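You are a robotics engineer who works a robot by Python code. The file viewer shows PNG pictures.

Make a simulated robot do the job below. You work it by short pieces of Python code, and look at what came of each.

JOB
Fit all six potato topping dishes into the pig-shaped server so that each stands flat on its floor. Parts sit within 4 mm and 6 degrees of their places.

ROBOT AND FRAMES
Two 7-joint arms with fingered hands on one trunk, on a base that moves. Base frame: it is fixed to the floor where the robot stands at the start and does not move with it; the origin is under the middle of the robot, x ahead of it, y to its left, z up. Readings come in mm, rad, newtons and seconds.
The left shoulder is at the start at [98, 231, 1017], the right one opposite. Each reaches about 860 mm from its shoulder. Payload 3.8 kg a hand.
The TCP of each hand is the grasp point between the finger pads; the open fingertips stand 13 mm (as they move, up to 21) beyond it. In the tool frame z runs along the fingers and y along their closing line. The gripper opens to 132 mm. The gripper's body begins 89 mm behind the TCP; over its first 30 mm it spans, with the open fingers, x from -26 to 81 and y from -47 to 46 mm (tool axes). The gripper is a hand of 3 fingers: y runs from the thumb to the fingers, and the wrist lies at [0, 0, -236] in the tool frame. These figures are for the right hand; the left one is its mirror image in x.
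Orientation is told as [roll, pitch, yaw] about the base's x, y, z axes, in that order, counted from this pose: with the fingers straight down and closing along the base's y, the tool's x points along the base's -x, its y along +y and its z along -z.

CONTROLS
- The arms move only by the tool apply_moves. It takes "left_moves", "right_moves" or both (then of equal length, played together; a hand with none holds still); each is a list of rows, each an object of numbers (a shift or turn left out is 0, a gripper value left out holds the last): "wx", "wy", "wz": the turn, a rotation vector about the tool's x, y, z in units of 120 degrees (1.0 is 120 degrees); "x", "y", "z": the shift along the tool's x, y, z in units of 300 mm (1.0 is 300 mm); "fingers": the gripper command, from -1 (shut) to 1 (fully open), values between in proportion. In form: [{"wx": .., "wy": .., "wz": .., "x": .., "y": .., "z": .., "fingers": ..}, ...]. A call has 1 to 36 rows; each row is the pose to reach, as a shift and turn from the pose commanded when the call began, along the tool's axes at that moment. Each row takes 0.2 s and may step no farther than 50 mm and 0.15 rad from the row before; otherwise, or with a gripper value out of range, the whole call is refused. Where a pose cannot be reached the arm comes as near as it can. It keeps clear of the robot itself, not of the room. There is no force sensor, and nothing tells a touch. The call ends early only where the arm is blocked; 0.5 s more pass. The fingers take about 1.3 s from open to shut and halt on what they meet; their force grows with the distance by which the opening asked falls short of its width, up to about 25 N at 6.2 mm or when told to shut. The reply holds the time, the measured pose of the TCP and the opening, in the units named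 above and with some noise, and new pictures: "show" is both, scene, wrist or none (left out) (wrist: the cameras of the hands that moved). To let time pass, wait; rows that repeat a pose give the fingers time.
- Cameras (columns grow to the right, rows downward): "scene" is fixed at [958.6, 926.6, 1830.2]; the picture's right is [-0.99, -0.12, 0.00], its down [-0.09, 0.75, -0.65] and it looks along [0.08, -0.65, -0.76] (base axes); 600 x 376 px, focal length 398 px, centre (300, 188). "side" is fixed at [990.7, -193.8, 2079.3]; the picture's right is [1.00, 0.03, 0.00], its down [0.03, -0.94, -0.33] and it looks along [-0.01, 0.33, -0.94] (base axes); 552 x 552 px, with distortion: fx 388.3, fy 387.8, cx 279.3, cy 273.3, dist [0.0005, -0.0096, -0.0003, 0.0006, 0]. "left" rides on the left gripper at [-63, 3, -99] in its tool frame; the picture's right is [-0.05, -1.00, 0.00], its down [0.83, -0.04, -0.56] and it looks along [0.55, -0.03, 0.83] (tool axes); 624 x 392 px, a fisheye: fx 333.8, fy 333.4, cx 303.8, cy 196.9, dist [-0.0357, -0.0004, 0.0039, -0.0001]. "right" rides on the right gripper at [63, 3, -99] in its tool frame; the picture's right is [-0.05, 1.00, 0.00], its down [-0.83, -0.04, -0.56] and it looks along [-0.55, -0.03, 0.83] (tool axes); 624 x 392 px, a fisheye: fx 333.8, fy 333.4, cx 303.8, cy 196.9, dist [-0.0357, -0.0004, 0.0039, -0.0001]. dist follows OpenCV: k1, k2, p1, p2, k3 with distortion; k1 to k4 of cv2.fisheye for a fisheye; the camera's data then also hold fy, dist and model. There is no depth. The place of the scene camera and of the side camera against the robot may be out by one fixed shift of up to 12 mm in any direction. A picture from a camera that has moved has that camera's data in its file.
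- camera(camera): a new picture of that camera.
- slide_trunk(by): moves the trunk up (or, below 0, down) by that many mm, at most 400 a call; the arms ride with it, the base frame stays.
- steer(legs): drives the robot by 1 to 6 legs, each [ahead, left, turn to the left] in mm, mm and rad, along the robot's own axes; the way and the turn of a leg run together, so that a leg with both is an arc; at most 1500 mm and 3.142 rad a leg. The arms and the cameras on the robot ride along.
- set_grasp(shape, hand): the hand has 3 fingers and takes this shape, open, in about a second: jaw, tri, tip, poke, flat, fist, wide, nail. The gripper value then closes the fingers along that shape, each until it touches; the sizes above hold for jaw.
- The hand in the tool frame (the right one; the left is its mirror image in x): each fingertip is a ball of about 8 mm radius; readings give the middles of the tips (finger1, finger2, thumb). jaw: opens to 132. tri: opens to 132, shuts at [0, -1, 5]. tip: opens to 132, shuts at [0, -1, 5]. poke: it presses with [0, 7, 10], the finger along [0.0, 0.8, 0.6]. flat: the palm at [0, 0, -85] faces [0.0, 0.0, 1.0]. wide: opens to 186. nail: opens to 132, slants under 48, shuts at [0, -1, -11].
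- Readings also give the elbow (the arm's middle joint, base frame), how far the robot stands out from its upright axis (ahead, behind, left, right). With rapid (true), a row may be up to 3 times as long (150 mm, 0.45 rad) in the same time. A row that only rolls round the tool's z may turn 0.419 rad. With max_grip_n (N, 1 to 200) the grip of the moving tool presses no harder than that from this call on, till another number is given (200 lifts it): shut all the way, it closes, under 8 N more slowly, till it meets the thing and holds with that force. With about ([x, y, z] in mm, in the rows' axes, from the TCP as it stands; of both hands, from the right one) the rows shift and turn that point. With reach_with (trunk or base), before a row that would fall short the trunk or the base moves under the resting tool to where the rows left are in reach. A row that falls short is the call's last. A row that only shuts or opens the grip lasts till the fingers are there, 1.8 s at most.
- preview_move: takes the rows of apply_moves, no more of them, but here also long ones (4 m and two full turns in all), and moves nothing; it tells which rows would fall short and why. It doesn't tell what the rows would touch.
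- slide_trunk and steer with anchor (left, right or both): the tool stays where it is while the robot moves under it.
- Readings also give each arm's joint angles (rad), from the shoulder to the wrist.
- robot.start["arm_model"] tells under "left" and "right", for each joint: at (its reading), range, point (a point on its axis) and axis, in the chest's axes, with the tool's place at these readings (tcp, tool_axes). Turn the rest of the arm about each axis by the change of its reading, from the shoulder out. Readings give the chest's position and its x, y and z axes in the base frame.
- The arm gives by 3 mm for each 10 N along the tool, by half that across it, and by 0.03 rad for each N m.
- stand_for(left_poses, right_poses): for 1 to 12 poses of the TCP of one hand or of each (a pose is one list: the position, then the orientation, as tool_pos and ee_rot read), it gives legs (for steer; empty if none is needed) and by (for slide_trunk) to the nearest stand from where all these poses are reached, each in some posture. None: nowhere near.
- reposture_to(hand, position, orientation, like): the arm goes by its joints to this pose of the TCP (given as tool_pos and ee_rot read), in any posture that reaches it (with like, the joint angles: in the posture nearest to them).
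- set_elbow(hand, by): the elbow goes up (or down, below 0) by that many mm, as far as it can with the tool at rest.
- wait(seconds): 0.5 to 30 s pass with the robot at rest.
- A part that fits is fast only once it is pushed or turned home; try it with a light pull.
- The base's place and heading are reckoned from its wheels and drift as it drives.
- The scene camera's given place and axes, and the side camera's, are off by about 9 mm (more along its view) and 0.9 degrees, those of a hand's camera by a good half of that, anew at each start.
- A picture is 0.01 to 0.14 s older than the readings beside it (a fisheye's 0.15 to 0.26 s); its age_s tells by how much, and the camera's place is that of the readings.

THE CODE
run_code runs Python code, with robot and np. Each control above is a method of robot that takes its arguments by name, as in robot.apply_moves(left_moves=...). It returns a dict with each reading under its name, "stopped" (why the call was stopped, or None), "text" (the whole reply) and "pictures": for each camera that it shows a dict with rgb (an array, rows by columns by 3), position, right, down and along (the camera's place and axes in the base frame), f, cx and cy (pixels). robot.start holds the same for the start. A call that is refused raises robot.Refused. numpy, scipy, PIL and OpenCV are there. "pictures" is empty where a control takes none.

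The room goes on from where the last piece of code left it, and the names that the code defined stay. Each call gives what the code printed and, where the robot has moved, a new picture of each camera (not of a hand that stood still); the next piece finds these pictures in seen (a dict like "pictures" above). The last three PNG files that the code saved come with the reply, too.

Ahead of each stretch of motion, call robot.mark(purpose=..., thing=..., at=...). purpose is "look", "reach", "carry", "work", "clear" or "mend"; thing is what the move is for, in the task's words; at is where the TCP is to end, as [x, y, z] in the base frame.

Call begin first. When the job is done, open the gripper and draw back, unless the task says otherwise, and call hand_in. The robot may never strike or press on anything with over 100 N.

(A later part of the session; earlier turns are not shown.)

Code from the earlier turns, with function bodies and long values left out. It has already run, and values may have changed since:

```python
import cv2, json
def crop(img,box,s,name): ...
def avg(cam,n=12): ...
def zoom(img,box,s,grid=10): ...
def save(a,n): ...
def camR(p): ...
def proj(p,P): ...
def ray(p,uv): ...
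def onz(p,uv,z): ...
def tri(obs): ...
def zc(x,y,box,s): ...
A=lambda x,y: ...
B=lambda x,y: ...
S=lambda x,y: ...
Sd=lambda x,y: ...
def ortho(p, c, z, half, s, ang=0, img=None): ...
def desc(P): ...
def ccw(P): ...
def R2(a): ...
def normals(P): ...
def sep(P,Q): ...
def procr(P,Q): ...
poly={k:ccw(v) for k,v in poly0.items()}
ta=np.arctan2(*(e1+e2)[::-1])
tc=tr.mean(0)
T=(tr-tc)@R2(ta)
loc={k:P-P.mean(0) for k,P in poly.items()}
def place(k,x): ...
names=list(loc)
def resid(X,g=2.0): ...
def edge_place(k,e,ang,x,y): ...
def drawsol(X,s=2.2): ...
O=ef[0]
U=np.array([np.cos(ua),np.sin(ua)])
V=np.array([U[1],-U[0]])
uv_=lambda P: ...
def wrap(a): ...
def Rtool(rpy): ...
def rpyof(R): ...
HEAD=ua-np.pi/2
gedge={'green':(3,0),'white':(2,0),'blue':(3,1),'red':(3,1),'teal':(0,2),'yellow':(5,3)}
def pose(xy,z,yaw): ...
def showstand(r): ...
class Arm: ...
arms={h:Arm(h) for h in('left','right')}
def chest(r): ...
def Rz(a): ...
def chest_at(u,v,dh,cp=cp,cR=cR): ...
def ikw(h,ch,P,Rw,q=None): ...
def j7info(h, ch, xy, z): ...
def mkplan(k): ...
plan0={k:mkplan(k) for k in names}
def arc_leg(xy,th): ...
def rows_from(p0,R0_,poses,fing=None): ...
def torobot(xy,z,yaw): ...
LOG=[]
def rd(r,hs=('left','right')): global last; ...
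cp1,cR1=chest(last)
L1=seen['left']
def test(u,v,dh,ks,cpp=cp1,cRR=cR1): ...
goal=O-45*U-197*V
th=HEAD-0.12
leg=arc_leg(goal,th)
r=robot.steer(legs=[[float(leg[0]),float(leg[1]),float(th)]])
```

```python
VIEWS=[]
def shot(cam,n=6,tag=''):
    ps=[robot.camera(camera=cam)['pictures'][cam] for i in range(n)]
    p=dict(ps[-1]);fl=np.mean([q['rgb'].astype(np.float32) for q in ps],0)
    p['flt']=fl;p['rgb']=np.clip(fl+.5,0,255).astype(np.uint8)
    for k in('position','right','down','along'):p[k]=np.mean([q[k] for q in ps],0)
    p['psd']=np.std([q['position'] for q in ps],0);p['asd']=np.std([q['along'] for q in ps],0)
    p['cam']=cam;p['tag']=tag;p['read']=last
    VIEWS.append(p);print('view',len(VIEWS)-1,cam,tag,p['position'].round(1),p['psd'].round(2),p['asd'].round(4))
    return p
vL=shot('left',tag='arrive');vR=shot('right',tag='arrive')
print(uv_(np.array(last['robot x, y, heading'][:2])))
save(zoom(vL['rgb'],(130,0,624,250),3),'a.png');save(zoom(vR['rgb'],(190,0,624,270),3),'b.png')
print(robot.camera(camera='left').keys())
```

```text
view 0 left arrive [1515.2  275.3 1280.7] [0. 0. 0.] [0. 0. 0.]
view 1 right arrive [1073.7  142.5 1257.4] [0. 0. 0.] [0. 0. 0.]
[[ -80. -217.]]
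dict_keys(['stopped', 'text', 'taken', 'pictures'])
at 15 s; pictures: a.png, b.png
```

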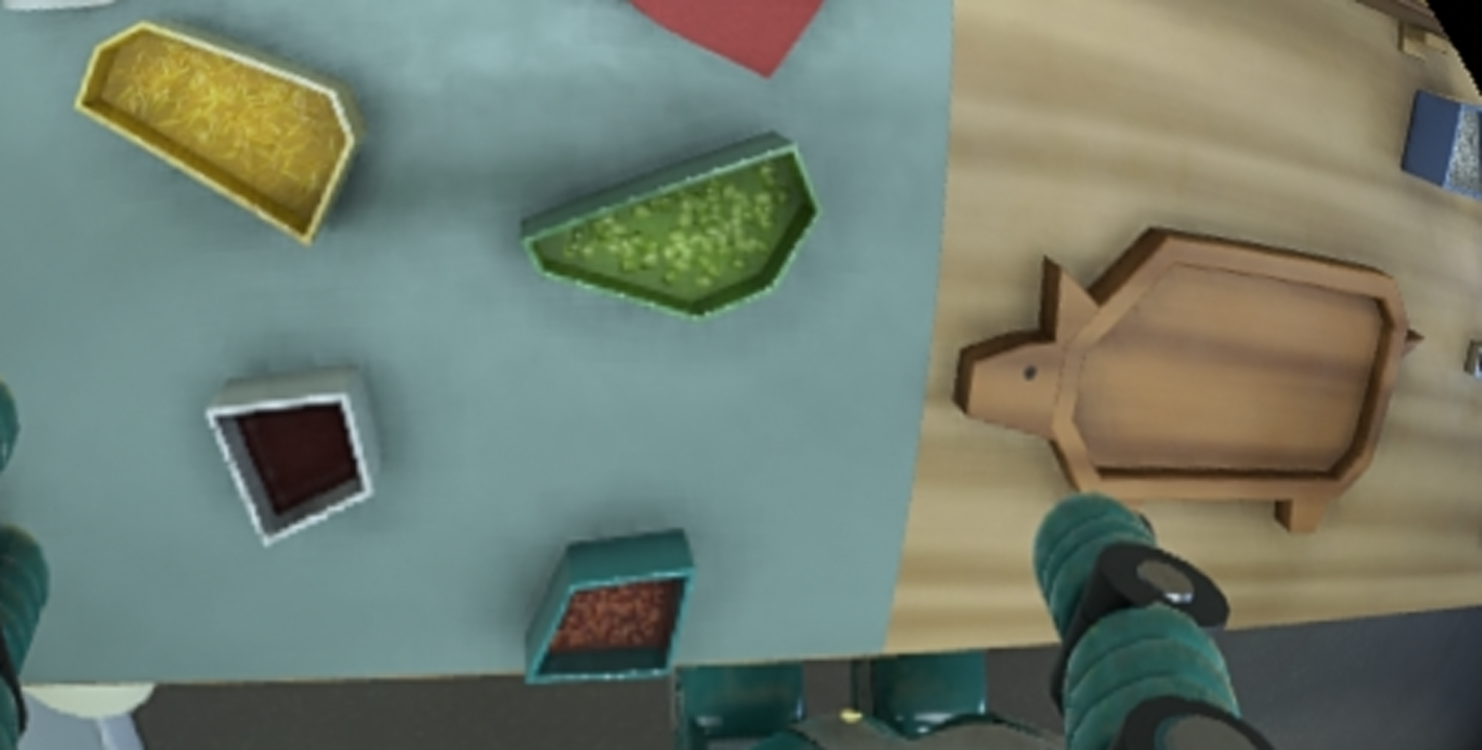

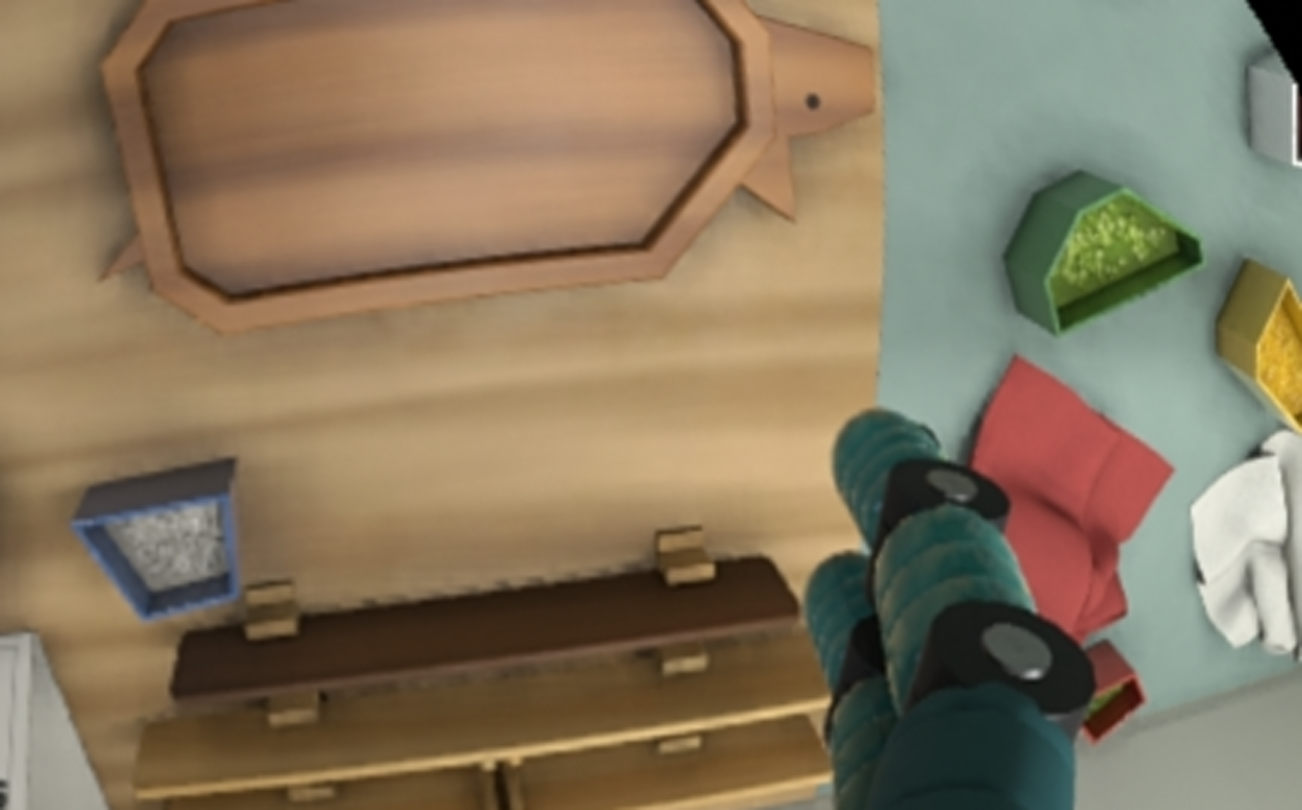

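```python
a_=lambda x,y: zc(x,y,(130,0),3)
b_=lambda x,y: zc(x,y,(190,0),3)
prs={'g_a':(a_(797,145),b_(1057,335)),'g_b':(a_(820,209),b_(1045,281)),'g_c':(a_(772,291),b_(1077,211)),'g_d':(a_(698,322),b_(1124,187)),'g_e':(a_(542,275),b_(1199,239)),'g_f':(a_(522,239),b_(1203,265)),
'g_a_bot':(a_(776,133),b_(1013,303)),'g_f_bot':(a_(525,220),None),'eye':(a_(1030,372),b_(813,101)),'ear':(a_(1060,262),b_(794,220)),'cloth':(a_(769,78),b_(1017,355)),'tail':(a_(1424,336),b_(98,282)),'y':(a_(309,245),b_(1293,278)),'blue':(a_(1402,168),b_(236,459))}
for k,(a,b) in prs.items():
    if b is None: continue
    X,e=tri([(vL,a),(vR,b)]);print(k,X.round(1),np.round(e,1))
gp=onz(vL,[prs[k][0] for k in('g_d','g_c','g_b','g_a','g_f','g_e')],895)[:,:2];print(gp.round(1),*desc(gp));print(poly['green'].round(1))
```

```text
g_a [1401.6  244.5  895.3] [0.7 0.7]
g_b [1375.7  256.5  894.2] [0.6 0.6]
g_c [1365.5  294.3  893.7] [0.5 0.5]
g_d [1378.9  325.   894.2] [0.4 0.4]
g_e [1439.8  351.2  894.2] [1. 1.]
g_f [1455.1  345.6  892.7] [0.5 0.5]
g_a_bot [1400.2  244.9  856.4] [1.6 1.6]
eye [1238.9  232.   877.8] [0.1 0.1]
ear [1268.3  186.8  874.3] [1.7 1.7]
cloth [1420.6  228.8  860.4] [0.7 0.7]
tail [1.0535e+03 4.0000e-01 8.8020e+02] [1.5 1.5]
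y [1519.5  400.6  896.1] [0.8 0.8]
blue [1144.2  -44.1  864.3] [1.6 1.6]
[[1379.   325.3]
 [1365.8  294.6]
 [1376.2  255.9]
 [1401.7  243.8]
 [1455.3  345.7]
 [1439.6  352. ]] c [1403.  303.] L [ 33.4  40.1  28.2 115.1  16.9  66.2] ang [137. 142. 131.  92.  84. 134.] area 5058
[[1384.3  326.2]
 [1370.1  300.2]
 [1381.7  261.9]
 [1406.1  247.7]
 [1457.6  350. ]
 [1446.4  356.4]]
at 15 s; pictures: none, as the robot has not moved
```

```python
from scipy.interpolate import PchipInterpolator
def cur(h): return np.array(last[h+'_tool_pos'],float),Rtool(last[h+'_ee_rot'])
def yawR(y): return Rtool([0,0,y])
def fv(w): return float(np.clip(w/66.-1,-1,1))
def mkpath(p0,rpy0,wps,n=None,vmax=42,wmax=0.135,ease=0.3,end_ease=None):
    """wps: list of (pos, rpy) with yaw unwrapped by the caller; smooth path through them"""
    K=np.array([np.r_[p0,rpy0]]+[np.r_[p,r] for p,r in wps],float)
    seg=np.maximum(np.linalg.norm(np.diff(K[:,:3],axis=0),axis=1)/vmax,np.linalg.norm(np.diff(K[:,3:],axis=0),axis=1)/wmax)+1e-6
    s=np.r_[0,np.cumsum(seg)];f=PchipInterpolator(s,K) if len(K)>2 else (lambda x:K[0]+np.outer(np.atleast_1d(x)/s[-1],K[1]-K[0]))
    ss=np.linspace(0,s[-1],600);D=f(ss)
    dl=np.maximum(np.linalg.norm(np.diff(D[:,:3],axis=0),axis=1)/vmax,np.linalg.norm(np.diff(D[:,3:],axis=0),axis=1)/wmax)+1e-9
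    l=np.r_[0,np.cumsum(dl)]
    e2=ease if end_ease is None else end_ease
    t=np.linspace(0,1,1001);v=np.minimum(1,np.minimum(t/ease+.05,(1-t)/e2+.05));c=np.r_[0,np.cumsum((v[1:]+v[:-1])/2)]/1000
    if n is None: n=int(np.ceil(l[-1]/c[-1]))
    fr=np.interp(np.arange(1,n+1)/n,t,c/c[-1])
    Q=f(np.interp(fr*l[-1],l,ss))
    return [(q[:3],Rtool(q[3:])) for q in Q]
def unw(y,ref): return ref+wrap(y-ref)
def grasp_of(P,k,shift=0.0,at=None):
    e,t=gedge[k];n=len(P);N=normals(P)
    mid=(P[e]+P[(e+1)%n])/2;tg=np.array([-N[e][1],N[e][0]])
    if at is not None: mid=mid+tg*((at-mid)@tg)
    mid=mid+tg*shift
    w=((P[t]-mid)@N[t])/(-N[e]@N[t])
    return mid-N[e]*w/2,np.arctan2(N[e][1],N[e][0])-np.pi/2,w
gc,gy,gw=grasp_of(gp,'green');print(gc,np.degrees(gy),gw)
bp=onz(vR,[b_(70,523),b_(143,620),b_(238,599),b_(229,492)],894)[:,:2];print(bp,poly['blue'])
bp=np.array([bp[np.argmin(np.linalg.norm(bp-q,axis=1))] for q in poly['blue']]);print(*desc(bp))
bc,by_,bw=grasp_of(bp,'blue');print(bc,np.degrees(by_),bw)
pL,RL=cur('left');pR,RR=cur('right')
PL=mkpath(pL,last['left_ee_rot'],[(np.r_[gc,965],[0,0,gy])]);n=len(PL)
PR=mkpath(pR,last['right_ee_rot'],[(np.r_[bc,1000],[0,0,by_])],n=n)
fL=[fv(132+(84-132)*min(1,max(0,(i-5)/(n-8)))) for i in range(n)]
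rowsL=rows_from(pL,RL,PL,fL);rowsR=rows_from(pR,RR,PR,fL)
print(n);r=robot.preview_move(left_moves=rowsL,right_moves=rowsR);print(r['text'])
ch=chest(last)
q=np.array(last['right_joint angles'])
for p,R in PR+[(np.r_[bc,885],PR[-1][1])]:
    q,e,er=ikw('right',ch,p,R,q)
    el=ch[0]+ch[1]@arms['right'].fk(q,True)[2][3]
    print(uv_(el),el[2].round(),end='; ')
```

```text
[1398.54493662  298.69902965] 66.68094638030297 56.91450900293542
[[1093.81696169  -94.05714803]
 [1144.64262638 -120.95393913]
 [1174.58522131  -86.64693099]
 [1143.89227924  -43.03792708]] [[1097.81895351  -92.33901959]
 [1149.49775685 -120.17363173]
 [1180.20898609  -81.99885872]
 [1148.65731033  -40.3733939 ]]
c [1139.  -86.] L [57.5 45.5 53.3 71.5] ang [ 73. 103. 104.  80.] area 3149
[1138.11726622  -87.4538063 ] 45.534945904673265 53.98134935164161
22
every row is in reach
left fingertips at the last pose, as now bent (base frame): [[1335.0, 340.0, 959.0], [1326.0, 318.0, 959.0], [1468.0, 270.0, 960.0]]
right fingertips at the last pose, as now bent (base frame): [[1076.0, -44.0, 995.0], [1092.0, -27.0, 995.0], [1190.0, -140.0, 996.0]]
[[-487.   73.]] 1260.0; [[-488.   73.]] 1257.0; [[-489.   75.]] 1253.0; [[-492.   76.]] 1248.0; [[-494.   78.]] 1242.0; [[-497.   79.]] 1235.0; [[-499.   81.]] 1227.0; [[-502.   83.]] 1219.0; [[-504.   84.]] 1211.0; [[-506.   86.]] 1204.0; [[-508.   87.]] 1197.0; [[-509.   88.]] 1191.0; [[-510.   90.]] 1184.0; [[-511.   91.]] 1178.0; [[-511.   92.]] 1173.0; [[-511.   94.]] 1167.0; [[-510.   95.]] 1163.0; [[-510.   96.]] 1159.0; [[-509.   97.]] 1156.0; [[-509.   98.]] 1154.0; [[-508.   98.]] 1153.0; [[-508.   99.]] 1152.0; [[-521.   94.]] 1099.0;
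at 15 s; pictures: scene, side
```

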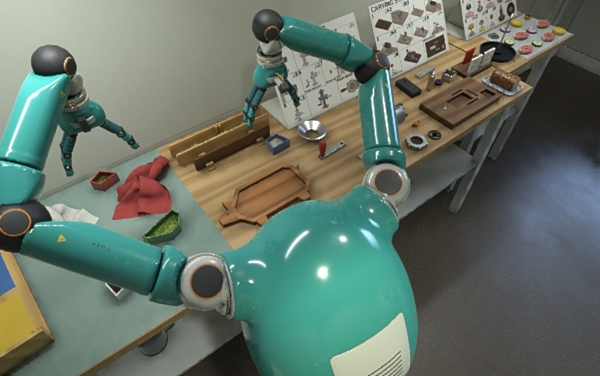

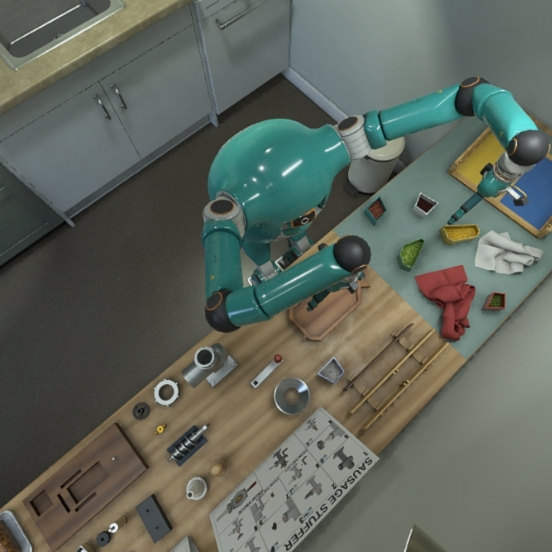

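```python
PR=mkpath(pR,last['right_ee_rot'],[(np.r_[bc,1125],[0,0,by_])],n=n)
rowsR=rows_from(pR,RR,PR,None)
r=robot.preview_move(left_moves=rowsL,right_moves=rowsR);print(r['text'][:200])
if 'every row' in r['text']:
    robot.mark(purpose='reach',thing='green topping dish',at=[float(gc[0]),float(gc[1]),965])
    r=robot.apply_moves(left_moves=rowsL,right_moves=rowsR);rd(r);print(r['left_fingertips'])
    CMD={'left':PL[-1],'right':PR[-1]}
```

```text
every row is in reach
left fingertips at the last pose, as now bent (base frame): [[1335.0, 340.0, 959.0], [1326.0, 318.0, 959.0], [1468.0, 270.0, 960.0]]
right fingertips at the last pose, as now ben
stopped None t 19.9
left [1399.3, 299.7, 963.9] [-0.002, -0.005, 1.168] w 83.6 q [2.44, 1.463, -1.84, 2.1, -1.197, 1.386, 1.546] elb [1480.8, 581.5, 1246.4]
right [1137.5, -86.6, 1125.9] [0.002, 0.002, 0.794] w 131.7 q [2.358, 1.018, -1.405, 1.117, 1.906, -1.908, -2.616] elb [875.4, 9.3, 1250.6]
base [952.4, 499.0, -0.915] chest [974.4, 471.9, 1097.2] trunk [-397.0, 85.0]
[[-12.4, 50.0, 6.4], [12.2, 49.5, 6.8], [0.1, -51.4, 5.2]]
at 20 s; pictures: scene, right, left, side
```

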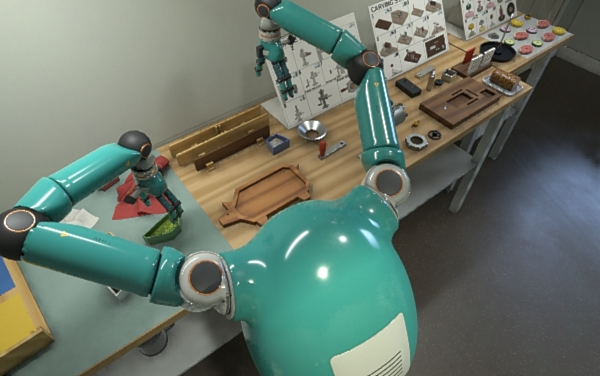

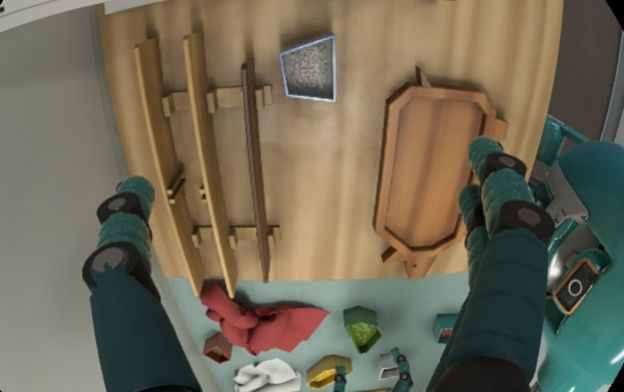

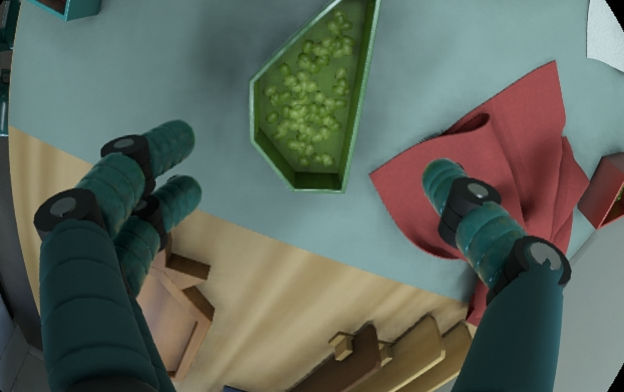

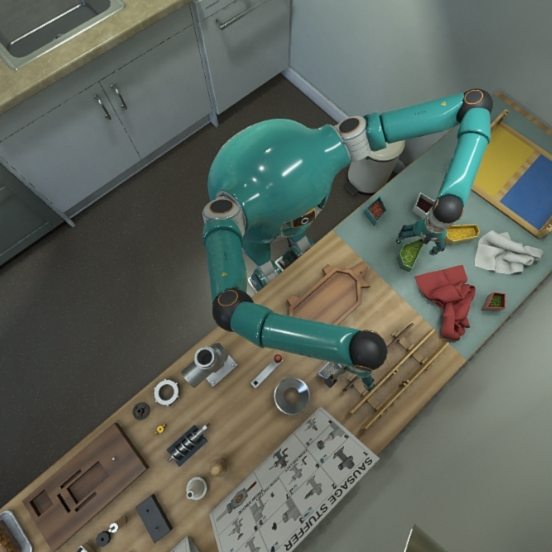

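```python
vL2=shot('left',tag='hover green');vR2=shot('right',tag='high blue')
save(zoom(vL2['rgb'],(220,0,420,210),5),'a.png');save(zoom(vR2['rgb'],(260,20,520,290),4),'b.png')
```

```text
view 2 left hover green [1420.3  358.8 1061.9] [0. 0. 0.] [0. 0. 0.]
view 3 right high blue [1091.  -127.9 1223.5] [0. 0. 0.] [0. 0. 0.]
at 20 s; pictures: a.png, b.png
```

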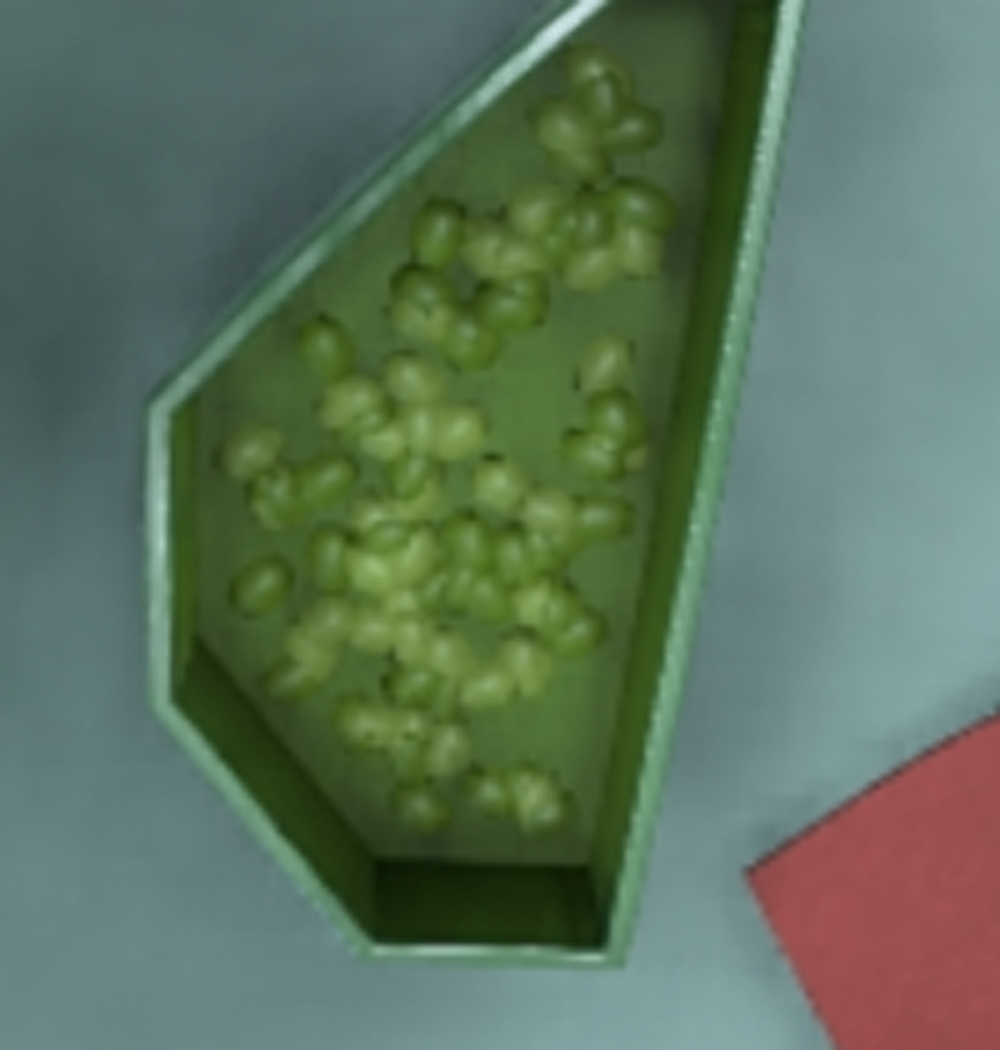

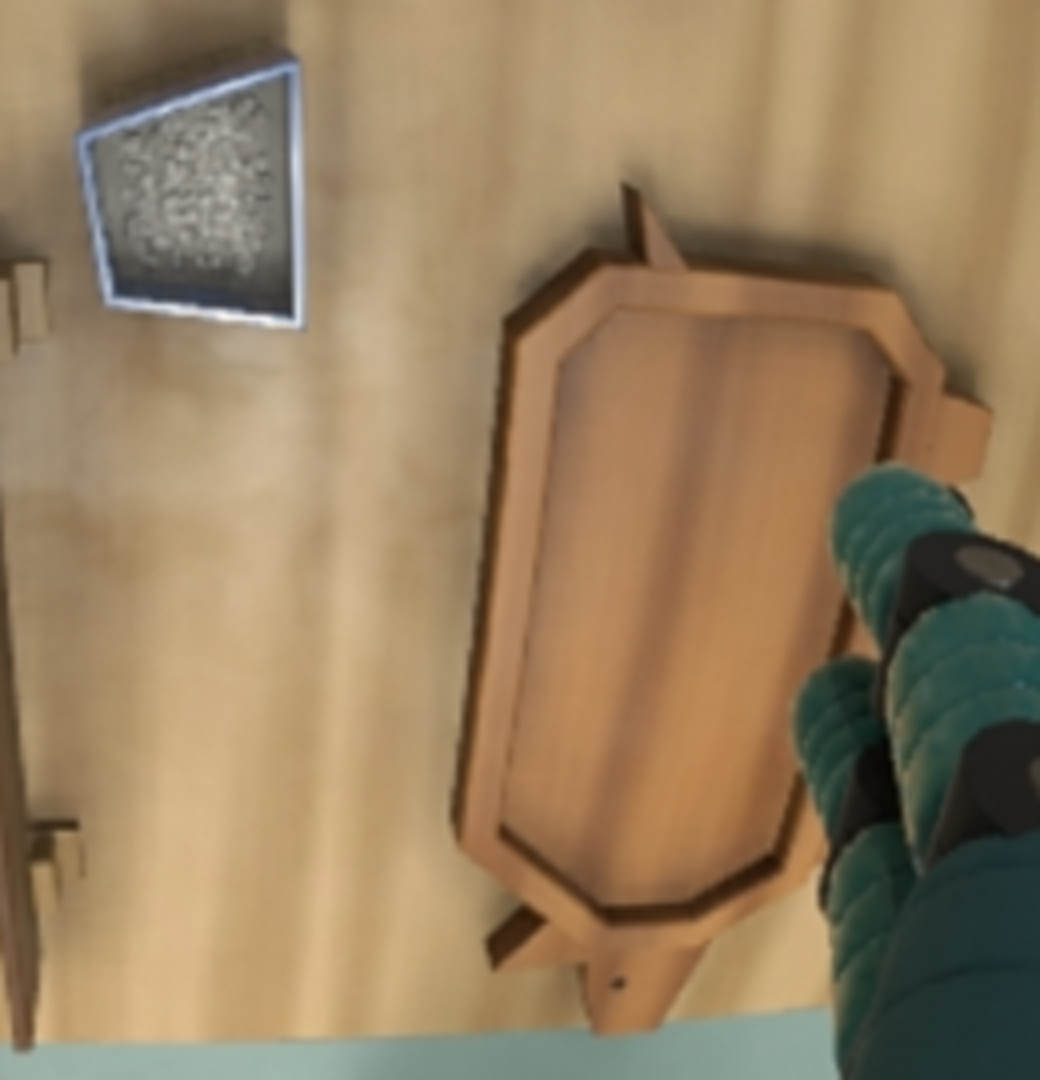

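```python
def tool_of(v):
    h=v['cam'];return np.array(v['read'][h+'_tool_pos'],float),Rtool(v['read'][h+'_ee_rot'])
def to_tool_plane(v,uv,x):
    p,R=tool_of(v);o=R.T@(v['position']-p);d=ray(v,uv)@R;t=(x-o[0])/d[:,0];return o+d*t[:,None]
for v in (vL,vL2,vR2):
    p,R=tool_of(v);print(R.T@(v['position']-p),(camR(v)@R).round(4).tolist())
print('open  ',to_tool_plane(vL,[(64,207),(90,148)],-22).round(1),to_tool_plane(vL,[(534,254),(518,192)],-11).round(1))
print('84    ',to_tool_plane(vL2,[(64,207),(124,142)],-22).round(1),to_tool_plane(vL2,[(543,255),(478,189)],-11).round(1))
im=cv2.resize(vL2['rgb'],None,fx=2,fy=2,interpolation=cv2.INTER_CUBIC)
p,R=tool_of(vL2)
rng=np.random.default_rng(0)
def sphere_outline(v,C,rad):
    d=C-v['position'];D=np.linalg.norm(d);d/=D;a=np.cross(d,[0.3,0.2,1]);a/=np.linalg.norm(a);b=np.cross(d,a)
    t=np.linspace(0,2*np.pi,40);s=rad/D
    return proj(v,v['position']+100*(np.sqrt(1-s*s)*d+s*(np.outer(np.cos(t),a)+np.outer(np.sin(t),b))))
for tp in last['left_fingertips']:
    o=sphere_outline(vL2,p+R@np.array(tp),8);cv2.polylines(im,[np.int32((o+.5)*2-.5+.5)],True,(255,0,0),1)
save(im,'a.png')
```

```text
[-61.28298199   4.77658622 -97.53250916] [[-0.0509, -0.9987, 0.0007], [0.8314, -0.0428, -0.5541], [0.5534, -0.0277, 0.8325]]
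[-63.09119151   3.65203446 -97.69326588] [[-0.0502, -0.9987, -0.0007], [0.8315, -0.0415, -0.554], [0.5532, -0.0284, 0.8325]]
[ 62.24512615   4.40579172 -97.46708814] [[-0.0517, 0.9987, -0.0014], [-0.829, -0.0437, -0.5575], [-0.5568, -0.0277, 0.8302]]
open   [[-22.   58.9 -47. ]
 [-22.   70.6 -15.7]] [[-11.  -60.6 -45.2]
 [-11.  -74.5 -12.8]]
84     [[-22.   60.3 -44.7]
 [-22.   60.4  -7.8]] [[-11.  -67.6 -44.2]
 [-11.  -59.5  -9.8]]
at 20 s; pictures: a.png
```

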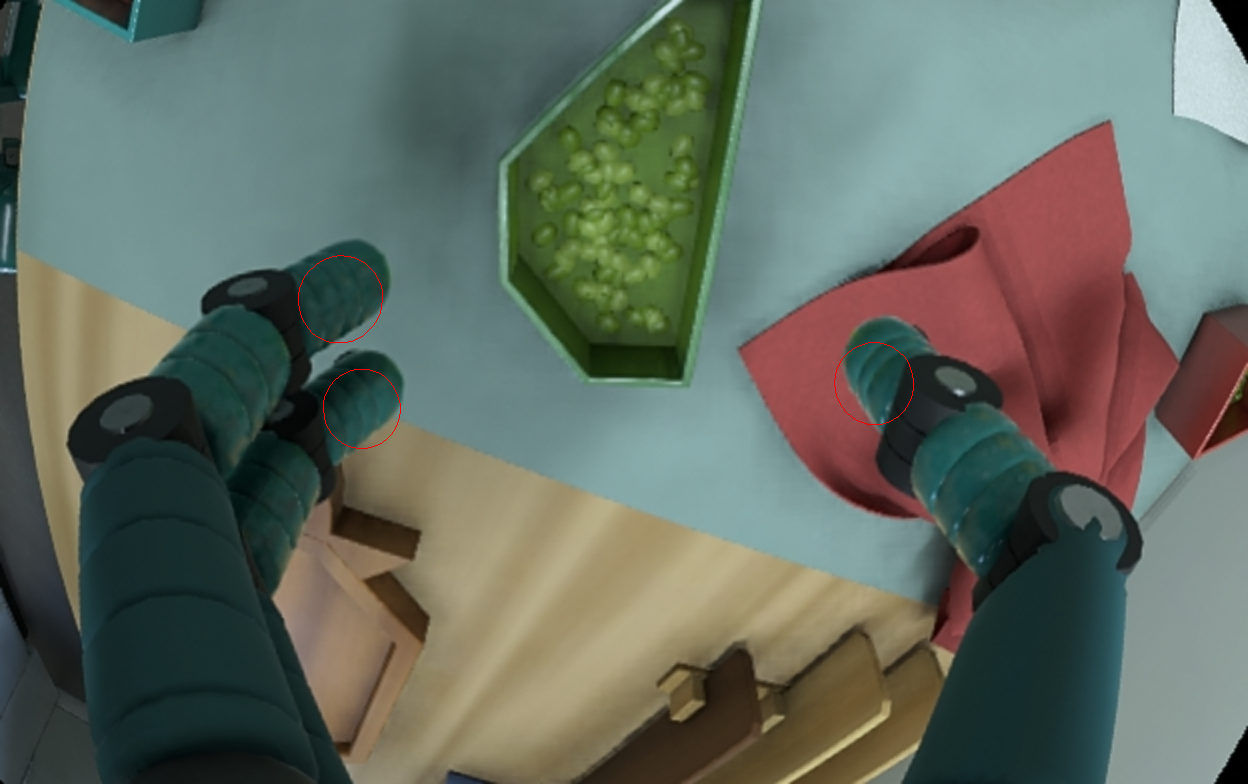

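```python
from scipy.ndimage import map_coordinates, gaussian_filter
PAR={};PRI={}
def addp(n,val,sig,mean=None):
    PAR[n]=np.array(val,float).ravel().copy();PRI[n]=((PAR[n].copy() if mean is None else np.array(mean,float).ravel()),np.broadcast_to(np.array(sig,float),PAR[n].shape).copy())
for h in('left','right'): addp('he_'+h,np.zeros(6),[3.5]*3+[0.008]*3)
addp('zmat',[857],8);addp('zwood_d',[0],1.5);addp('floor',[6],5);addp('top',[19],5);addp('trayw',[14],5);addp('wall',[2.6],1);addp('H',[37],5)
for k in names: addp('shape_'+k,loc[k],4.);addp('dH_'+k,[0],0.3)
addp('shape_tray',T,4.)
addp('stand0',np.zeros(3),[1e-3,1e-3,1e-6]);STAND=0;STANDC={0:np.array(last['robot x, y, heading'][:2])}
INST={}   # name -> (object, mode)
def addinst(name,obj,mode,val,sig=None):
    INST[name]=(obj,mode)
    addp('pose_'+name,val,sig if sig is not None else ([15,15,.15] if len(val)==3 else [10,10,10,.1,.1,.15]))
def rod(w): return cv2.Rodrigues(np.asarray(w,float))[0]
def camof(i):
    v=VIEWS[i];Rc=v['R0'];he=PAR['he_'+v['cam']];d=PAR['v%d'%i];s=PAR['stand%d'%v['stand']];c=np.r_[STANDC[v['stand']],0]
    pos=v['position']+d[:3]+Rc@he[:3];R=rod(d[3:])@Rc@rod(he[3:])
    S_=rod([0,0,s[2]]);return S_@(pos-c)+c+np.r_[s[:2],0],S_@R
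def vcam(i):
    pos,R=camof(i);v=dict(VIEWS[i]);v['position']=pos;v['right'],v['down'],v['along']=R.T;return v
def projc(v,pos,R,P):
    q=(P-pos)@R;r=np.hypot(q[:,0],q[:,1]);th=np.arctan2(r,q[:,2]);k=v['dist'];t2=th*th
    s=th*(1+t2*(k[0]+t2*(k[1]+t2*(k[2]+t2*k[3]))))/np.maximum(r,1e-9)
    return np.c_[v['f']*q[:,0]*s+v['cx'],v['fy']*q[:,1]*s+v['cy']]
def offs(P,d):
    N=normals(P);M=np.roll(N,1,0);return P+d*(N+M)/(1+(N*M).sum(1))[:,None]
def zwood(): return PAR['zmat'][0]+PAR['zwood_d'][0]
def zfloor(): return zwood()+PAR['floor'][0]
def ztop(): return zwood()+PAR['top'][0]
def Hof(k): return PAR['H'][0]+PAR['dH_'+k][0]
def instpose(name,cam=None):
    obj,mode=INST[name];x=PAR['pose_'+name]
    if mode=='hand':
        pos,R=cam;return pos+R@x[:3],R@rod(x[3:])@HREF[name]
    if mode=='free': return x[:3],rod([x[3],x[4],0])@rod([0,0,x[5]])
    z={'mat':PAR['zmat'][0],'wood':zwood(),'tray':zfloor()}[mode]
    return np.r_[x[:2],z],rod([0,0,x[2]])
HREF={}
def keypts(name,cam=None):
    obj,mode=INST[name];P=PAR['shape_'+obj].reshape(-1,2);n=len(P);z=lambda Q,h:np.c_[Q,np.full(n,h)]
    if obj=='tray':
        Q=offs(P,PAR['trayw'][0]);K=np.r_[z(P,PAR['top'][0]),z(Q,PAR['top'][0]),z(P,PAR['floor'][0]),z(Q,0)]
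    else:
        Hh=Hof(obj);K=np.r_[z(P,Hh),z(offs(P,-PAR['wall'][0]),Hh),z(P,0)]
    t,R=instpose(name,cam);return K@R.T+t
def deps(i,name):
    v=VIEWS[i];obj,mode=INST[name]
    d=['shape_'+obj,'pose_'+name]
    if mode!='hand': d+=['he_'+v['cam'],'v%d'%i,'stand%d'%v['stand'],'zmat']
    if mode in('wood','tray'):d+=['zwood_d']
    if obj=='tray': d+=['floor','top','trayw']
    else: d+=['H','dH_'+obj,'wall']+(['floor'] if mode=='tray' else [])
    return d
def regview(i,insts,sig=(0.6,0.002)):
    v=VIEWS[i];v['R0']=camR(v).T;v['stand']=v.get('stand',STAND);v['insts']=list(insts)
    if 'v%d'%i not in PAR: addp('v%d'%i,np.zeros(6),[sig[0]]*3+[sig[1]]*3)
    v['sm']=v['flt'].astype(np.float32);v['mask']=fingermask(v)
def finger_chain(tip,thumb):
    s=-1 if thumb else 1;y=abs(tip[1]);x=tip[0]
    j3=np.array([x,s*np.interp(y,[8,30,50,74],[26,46,60,72]),np.interp(y,[8,30,50,74],[-8,-8,-10,-15])])
    j2=np.array([x,s*np.interp(y,[8,30,50,74],[48,60,64,60]),-45.]);j1=np.array([x,s*36.,-90])
    return [np.array(tip,float),j3,j2,j1]
def fingermask(v):
    h=v['cam'];p,R=tool_of(v);m=np.zeros(v['rgb'].shape[:2],np.uint8)
    vv=dict(v);he=PAR['he_'+h];Rc=camR(v).T;vv['position']=v['position']+Rc@he[:3];vv['right'],vv['down'],vv['along']=(Rc@rod(he[3:])).T
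    for j,tp in enumerate(v['read'][h+'_fingertips']):
        ch=finger_chain(tp,j==2);rad=[9.5,14.5,16,17]
        for a in range(3):
            for t in np.linspace(0,1,8):
                C=p+R@(ch[a]*(1-t)+ch[a+1]*t);cv2.fillPoly(m,[np.int32(sphere_outline(vv,C,rad[a]*(1-t)+rad[a+1]*t))],1)
    for poly_ in v.get('excl',[]): cv2.fillPoly(m,[np.int32(poly_)],1)
    m[v['rgb'].max(2)<4]=1
    return m
def hits_prism(o,X,K,n,R,t,P,h):
    # segment o->X against a solid convex prism (local polygon P, height h)
    a=(o-t)@R;b=(X-t)@R;d=b-a
    N=np.r_[np.c_[normals(P),np.zeros(len(P))],[[0,0,1],[0,0,-1]]];c=np.r_[(normals(P)*P).sum(1),h,0]
    den=d@N.T;num=c-a@N.T
    with np.errstate(divide='ignore',invalid='ignore'): tt=num/den
    t0=np.where(den<0,tt,-np.inf).max(1);t1=np.where(den>0,tt,np.inf).min(1)
    return np.maximum(t0,0)<np.minimum(t1,0.995)
def samples(i,name,step=4.):
    v=VIEWS[i];cam=camof(i);pos,R=cam;obj,mode=INST[name];K=keypts(name,cam);n=len(PAR['shape_'+obj])//2
    t_,Ro=instpose(name,cam);P=PAR['shape_'+obj].reshape(-1,2);N3=np.c_[normals(P),np.zeros(n)]@Ro.T
    E=[]
    px=lambda X:projc(v,pos,R,np.atleast_2d(X))
    def gap(a,b,c): # pixel distance of edge c-ring from edge a-b
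        u=px([K[a],K[b],(K[a]+K[b])/2,c]);d=u[1]-u[0];d/=np.linalg.norm(d);w=u[3]-u[2];return abs(d[0]*w[1]-d[1]*w[0])
    face=[(pos-K[j])@N3[j]>0 for j in range(n)]
    for j in range(n):
        k=(j+1)%n
        if obj=='tray':
            g=gap(j,k,(K[2*n+j]+K[2*n+k])/2)
            if face[j]: E.append((j,k,0,1.))
            elif g>3: E+=[(j,k,0,1.),(2*n+j,2*n+k,2,1.)]
            fo=(pos-K[n+j])@N3[j]>0;g=gap(n+j,n+k,(K[3*n+j]+K[3*n+k])/2)
            if not fo: E.append((n+j,n+k,1,.7))
            elif g>3: E+=[(n+j,n+k,1,.7),(3*n+j,3*n+k,3,.5)]
        else:
            g=gap(j,k,(K[2*n+j]+K[2*n+k])/2);gw=gap(j,k,(K[n+j]+K[n+k])/2)
            wq=1. if gw>3 else .5
            if not face[j]: E.append((j,k,0,wq))
            elif g>3: E+=[(j,k,0,.6*wq),(2*n+j,2*n+k,2,.8)]
            E.append((n+j,n+k,1,wq))
            if face[j]!=face[j-1]: E.append((j,2*n+j,4,.7))
    S=[]
    for a,b,ty,w in E:
        u=px([K[a],K[b]]);L=np.linalg.norm(u[1]-u[0]);m=int((L-5)/step)
        if m<1 or L>900: continue
        for t in np.linspace(3.5/L,1-3.5/L,m+1): S.append((a,b,t,ty,w))
    S=np.array(S)
    if len(S)==0: return None
    a=S[:,0].astype(int);b=S[:,1].astype(int);t=S[:,2:3];X=K[a]*(1-t)+K[b]*t
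    u=px(X);d=px(X+(K[b]-K[a])*.01)-u;d/=np.linalg.norm(d,axis=1,keepdims=True)
    Hh,W=v['mask'].shape;ok=(u[:,0]>4)&(u[:,0]<W-5)&(u[:,1]>4)&(u[:,1]<Hh-5)&((X-pos)@R[:,2]>0)
    ok&=v['mask'][np.clip(u[:,1].round().astype(int),0,Hh-1),np.clip(u[:,0].round().astype(int),0,W-1)]==0
    for o in v['insts']:
        if o==name: continue
        ob,md=INST[o];to,Rr=instpose(o,cam);Po=PAR['shape_'+ob].reshape(-1,2)
        if ob!='tray': ok&=~hits_prism(pos,X+np.array([0,0,.0]),None,0,Rr,to-Rr[:,2]*1.0,offs(Po,1.0 if not(mode=='tray' and md=='tray') else 0.2),Hof(ob)+(2.0 if not(mode=='tray' and md=='tray') else 0.3))
        else:
            zt=ztop()+1;low=X[:,2]<zt;s=(zt-pos[2])/(X[:,2]-pos[2]);Y=(pos+(X-pos)*s[:,None]-to)@Rr
            din=(Y[:,:2]@normals(Po).T-(normals(Po)*Po).sum(1)).max(1)
            ok&=~(low&(din>-1)&(din<30))
    return dict(a=a[ok],b=b[ok],t=t[ok],ty=S[ok,3].astype(int),w=S[ok,4],u=u[ok],d=d[ok],n=np.c_[-d[ok,1],d[ok,0]])
def gradprof(v,s,Rr):
    off=np.arange(-Rr-1.5,Rr+1.51,.25);tg=np.array([-1.5,-.75,0,.75,1.5])
    Q=s['u'][:,None,None,:]+off[None,:,None,None]*s['n'][:,None,None,:]+tg[None,None,:,None]*s['d'][:,None,None,:]
    sh=Q.shape[:3];Qf=Q.reshape(sh[0],-1,2).astype(np.float32)
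    I=cv2.remap(v['sm'],Qf[...,0],Qf[...,1],cv2.INTER_CUBIC).reshape(*sh,3).mean(2)
    G=(I[:,4:]-I[:,:-4]);lum=G.mean(2,keepdims=True);g=np.sqrt((lum[...,0])**2+2.5*((G-lum)**2).mean(2))
    return off[2:-2],g
MEAS={}
def measure(i,name,Rr=2.5):
    v=VIEWS[i];s=samples(i,name)
    if s is None or len(s['a'])<3: MEAS.pop((i,name),None);return
    off,g=gradprof(v,s,Rr)
    pk=(g[:,1:-1]>=g[:,:-2])&(g[:,1:-1]>g[:,2:])&(np.abs(off[1:-1])<=Rr)
    sc=np.where(pk,np.sqrt(g[:,1:-1])*np.exp(-.5*(off[1:-1]/(Rr*.6))**2),0);j=sc.argmax(1)+1;r=np.arange(len(j))
    g0,g1,g2=g[r,j-1],g[r,j],g[r,j+1];o=off[j]+.25*.5*(g0-g2)/np.minimum(g0-2*g1+g2,-1e-6)
    ok=(sc.max(1)>0)&(g1>3.0)
    s['m']=s['u']+o[:,None]*s['n'];s['w']=s['w']*np.clip(g1/12,0.25,1)
    s={k:x[ok] for k,x in s.items()}
    if len(s['a'])>=3: MEAS[(i,name)]=s
    else: MEAS.pop((i,name),None)
def blockres(i,name):
    s=MEAS[(i,name)];cam=camof(i);K=keypts(name,cam);X=K[s['a']]*(1-s['t'])+K[s['b']]*s['t']
    return ((projc(VIEWS[i],*cam,X)-s['m'])*s['n']).sum(1)
EXTRA={}  # name -> (deps, fn)
def solve(free=None,iters=3,keys=None,sig=0.7):
    keys=list(MEAS) if keys is None else [k for k in keys if k in MEAS]
    fn=list(PAR) if free is None else list(free);idx={};c=0
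    for n in fn: idx[n]=np.arange(c,c+len(PAR[n]));c+=len(PAR[n])
    blocks=[(deps(*k),(lambda k=k:blockres(*k)),MEAS[k]['w']) for k in keys]+[(d,f,None) for d,f in EXTRA.values()]
    for it in range(iters):
        A=np.zeros((c,c));b=np.zeros(c)
        for n in fn:
            m,sg=PRI[n];A[idx[n],idx[n]]+=1/sg**2;b[idx[n]]+=(m-PAR[n])/sg**2
        for d,f,w in blocks:
            d=[x for x in dict.fromkeys(d) if x in idx]
            if not d: continue
            r=f();J=[]
            for n in d:
                for j in range(len(PAR[n])):
                    o=PAR[n][j];PAR[n][j]=o+1e-5;J.append((f()-r)/1e-5);PAR[n][j]=o
            J=np.array(J).T;ii=np.concatenate([idx[n] for n in d])
            W=np.ones(len(r)) if w is None else (w/sig)**2/(1+(r/0.5)**2)
            A[np.ix_(ii,ii)]+=J.T@(J*W[:,None]);b[ii]-=J.T@(W*r)
        dx=np.linalg.solve(A,b)
        for n in fn: PAR[n]+=dx[idx[n]]
    global COV;Ci=np.sqrt(np.diag(np.linalg.inv(A)));COV={n:Ci[idx[n]] for n in fn}
def overlay(i,box=None,s=3,pts=True,extra=()):
    v=VIEWS[i];cam=camof(i);box=box or (0,0,624,392);im=zoom(v['rgb'],box,s).copy()
    f=lambda u:np.int32(np.round(((u-np.array(box[:2])+.5)*s-.5)*8))
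    for name in v['insts']:
        sm=samples(i,name,2.5)
        if sm is None: continue
        for u,ty in zip(f(sm['u']),sm['ty']): cv2.circle(im,tuple(int(x) for x in u),8,[(255,0,0),(255,255,0),(0,255,255),(255,0,255),(255,128,0)][ty],-1,cv2.LINE_AA,3)
    for X,col in extra:
        Y=np.concatenate([np.linspace(X[j],X[(j+1)%len(X)],12) for j in range(len(X))]);cv2.polylines(im,[f(projc(v,*cam,Y))],True,col,1,cv2.LINE_AA,3)
    return im
def imgshift(i,name,Rr=10):
    """coarse 2D image shift that puts the model edges on gradients; stores as measurement"""
    v=VIEWS[i];s=samples(i,name,3.)
    if s is None or len(s['a'])<3: return
    off,g=gradprof(v,s,Rr*1.5);g=np.sqrt(g);best=None
    for dx in np.arange(-Rr,Rr+.1,.5):
        for dy in np.arange(-Rr,Rr+.1,.5):
            j=np.clip(np.round((s['n']@[dx,dy]-off[0])/.25).astype(int),0,len(off)-1);sc=(g[np.arange(len(j)),j]*s['w']).sum()
            if best is None or sc>best[0]:best=(sc,dx,dy)
    s['m']=s['u']+np.array(best[1:]);MEAS[(i,name)]=s;return best[1:]
def report(keys=None):
    for k in (keys or MEAS):
        if k in MEAS:
            r=blockres(*k);print(k,len(r),'med %.2f'%np.median(np.abs(r)),'in %.2f'%np.mean(np.abs(r)<.6),end=' | ')
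    print()
for k in names:
    addinst(k+'0',k,'wood' if k=='blue' else 'mat',np.r_[poly[k].mean(0)+[-5,-2],0])
addinst('tray0','tray','wood',np.r_[tc+[-5,-2],ta])
th_,t_=procr(loc['green'],gp);PAR['pose_green0'][:]=np.r_[t_,th_];PAR['shape_green'][:]=((gp-t_)@R2(th_)).ravel()
regview(0,['green0','white0','yellow0','teal0','tray0']);regview(1,['green0','blue0','tray0']);regview(2,['green0']);regview(3,['blue0','tray0'])
for i in range(4):
    for nme in VIEWS[i]['insts']: print(i,nme,imgshift(i,nme),end='; ')
solve([n for n in PAR if not n.startswith('shape')],4,sig=3)
save(overlay(0,(130,0,624,250)),'a.png');save(overlay(1,(190,0,624,270)),'b.png');save(np.hstack([overlay(2,(220,0,420,270),3),overlay(3,(260,20,520,290),3)]),'c.png')
```

```text
0 green0 (np.float64(0.0), np.float64(-0.5)); 0 white0 (np.float64(0.0), np.float64(-0.5)); 0 yellow0 (np.float64(2.0), np.float64(-2.5)); 0 teal0 (np.float64(0.5), np.float64(-0.5)); 0 tray0 (np.float64(1.5), np.float64(0.0)); 1 green0 (np.float64(0.0), np.float64(0.0)); 1 blue0 (np.float64(-0.5), np.float64(1.0)); 1 tray0 (np.float64(-1.5), np.float64(-1.0)); 2 green0 (np.float64(3.0), np.float64(-8.5)); 3 blue0 (np.float64(7.0), np.float64(5.0)); 3 tray0 (np.float64(4.5), np.float64(7.5));
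at 20 s; pictures: a.png, b.png, c.png
```

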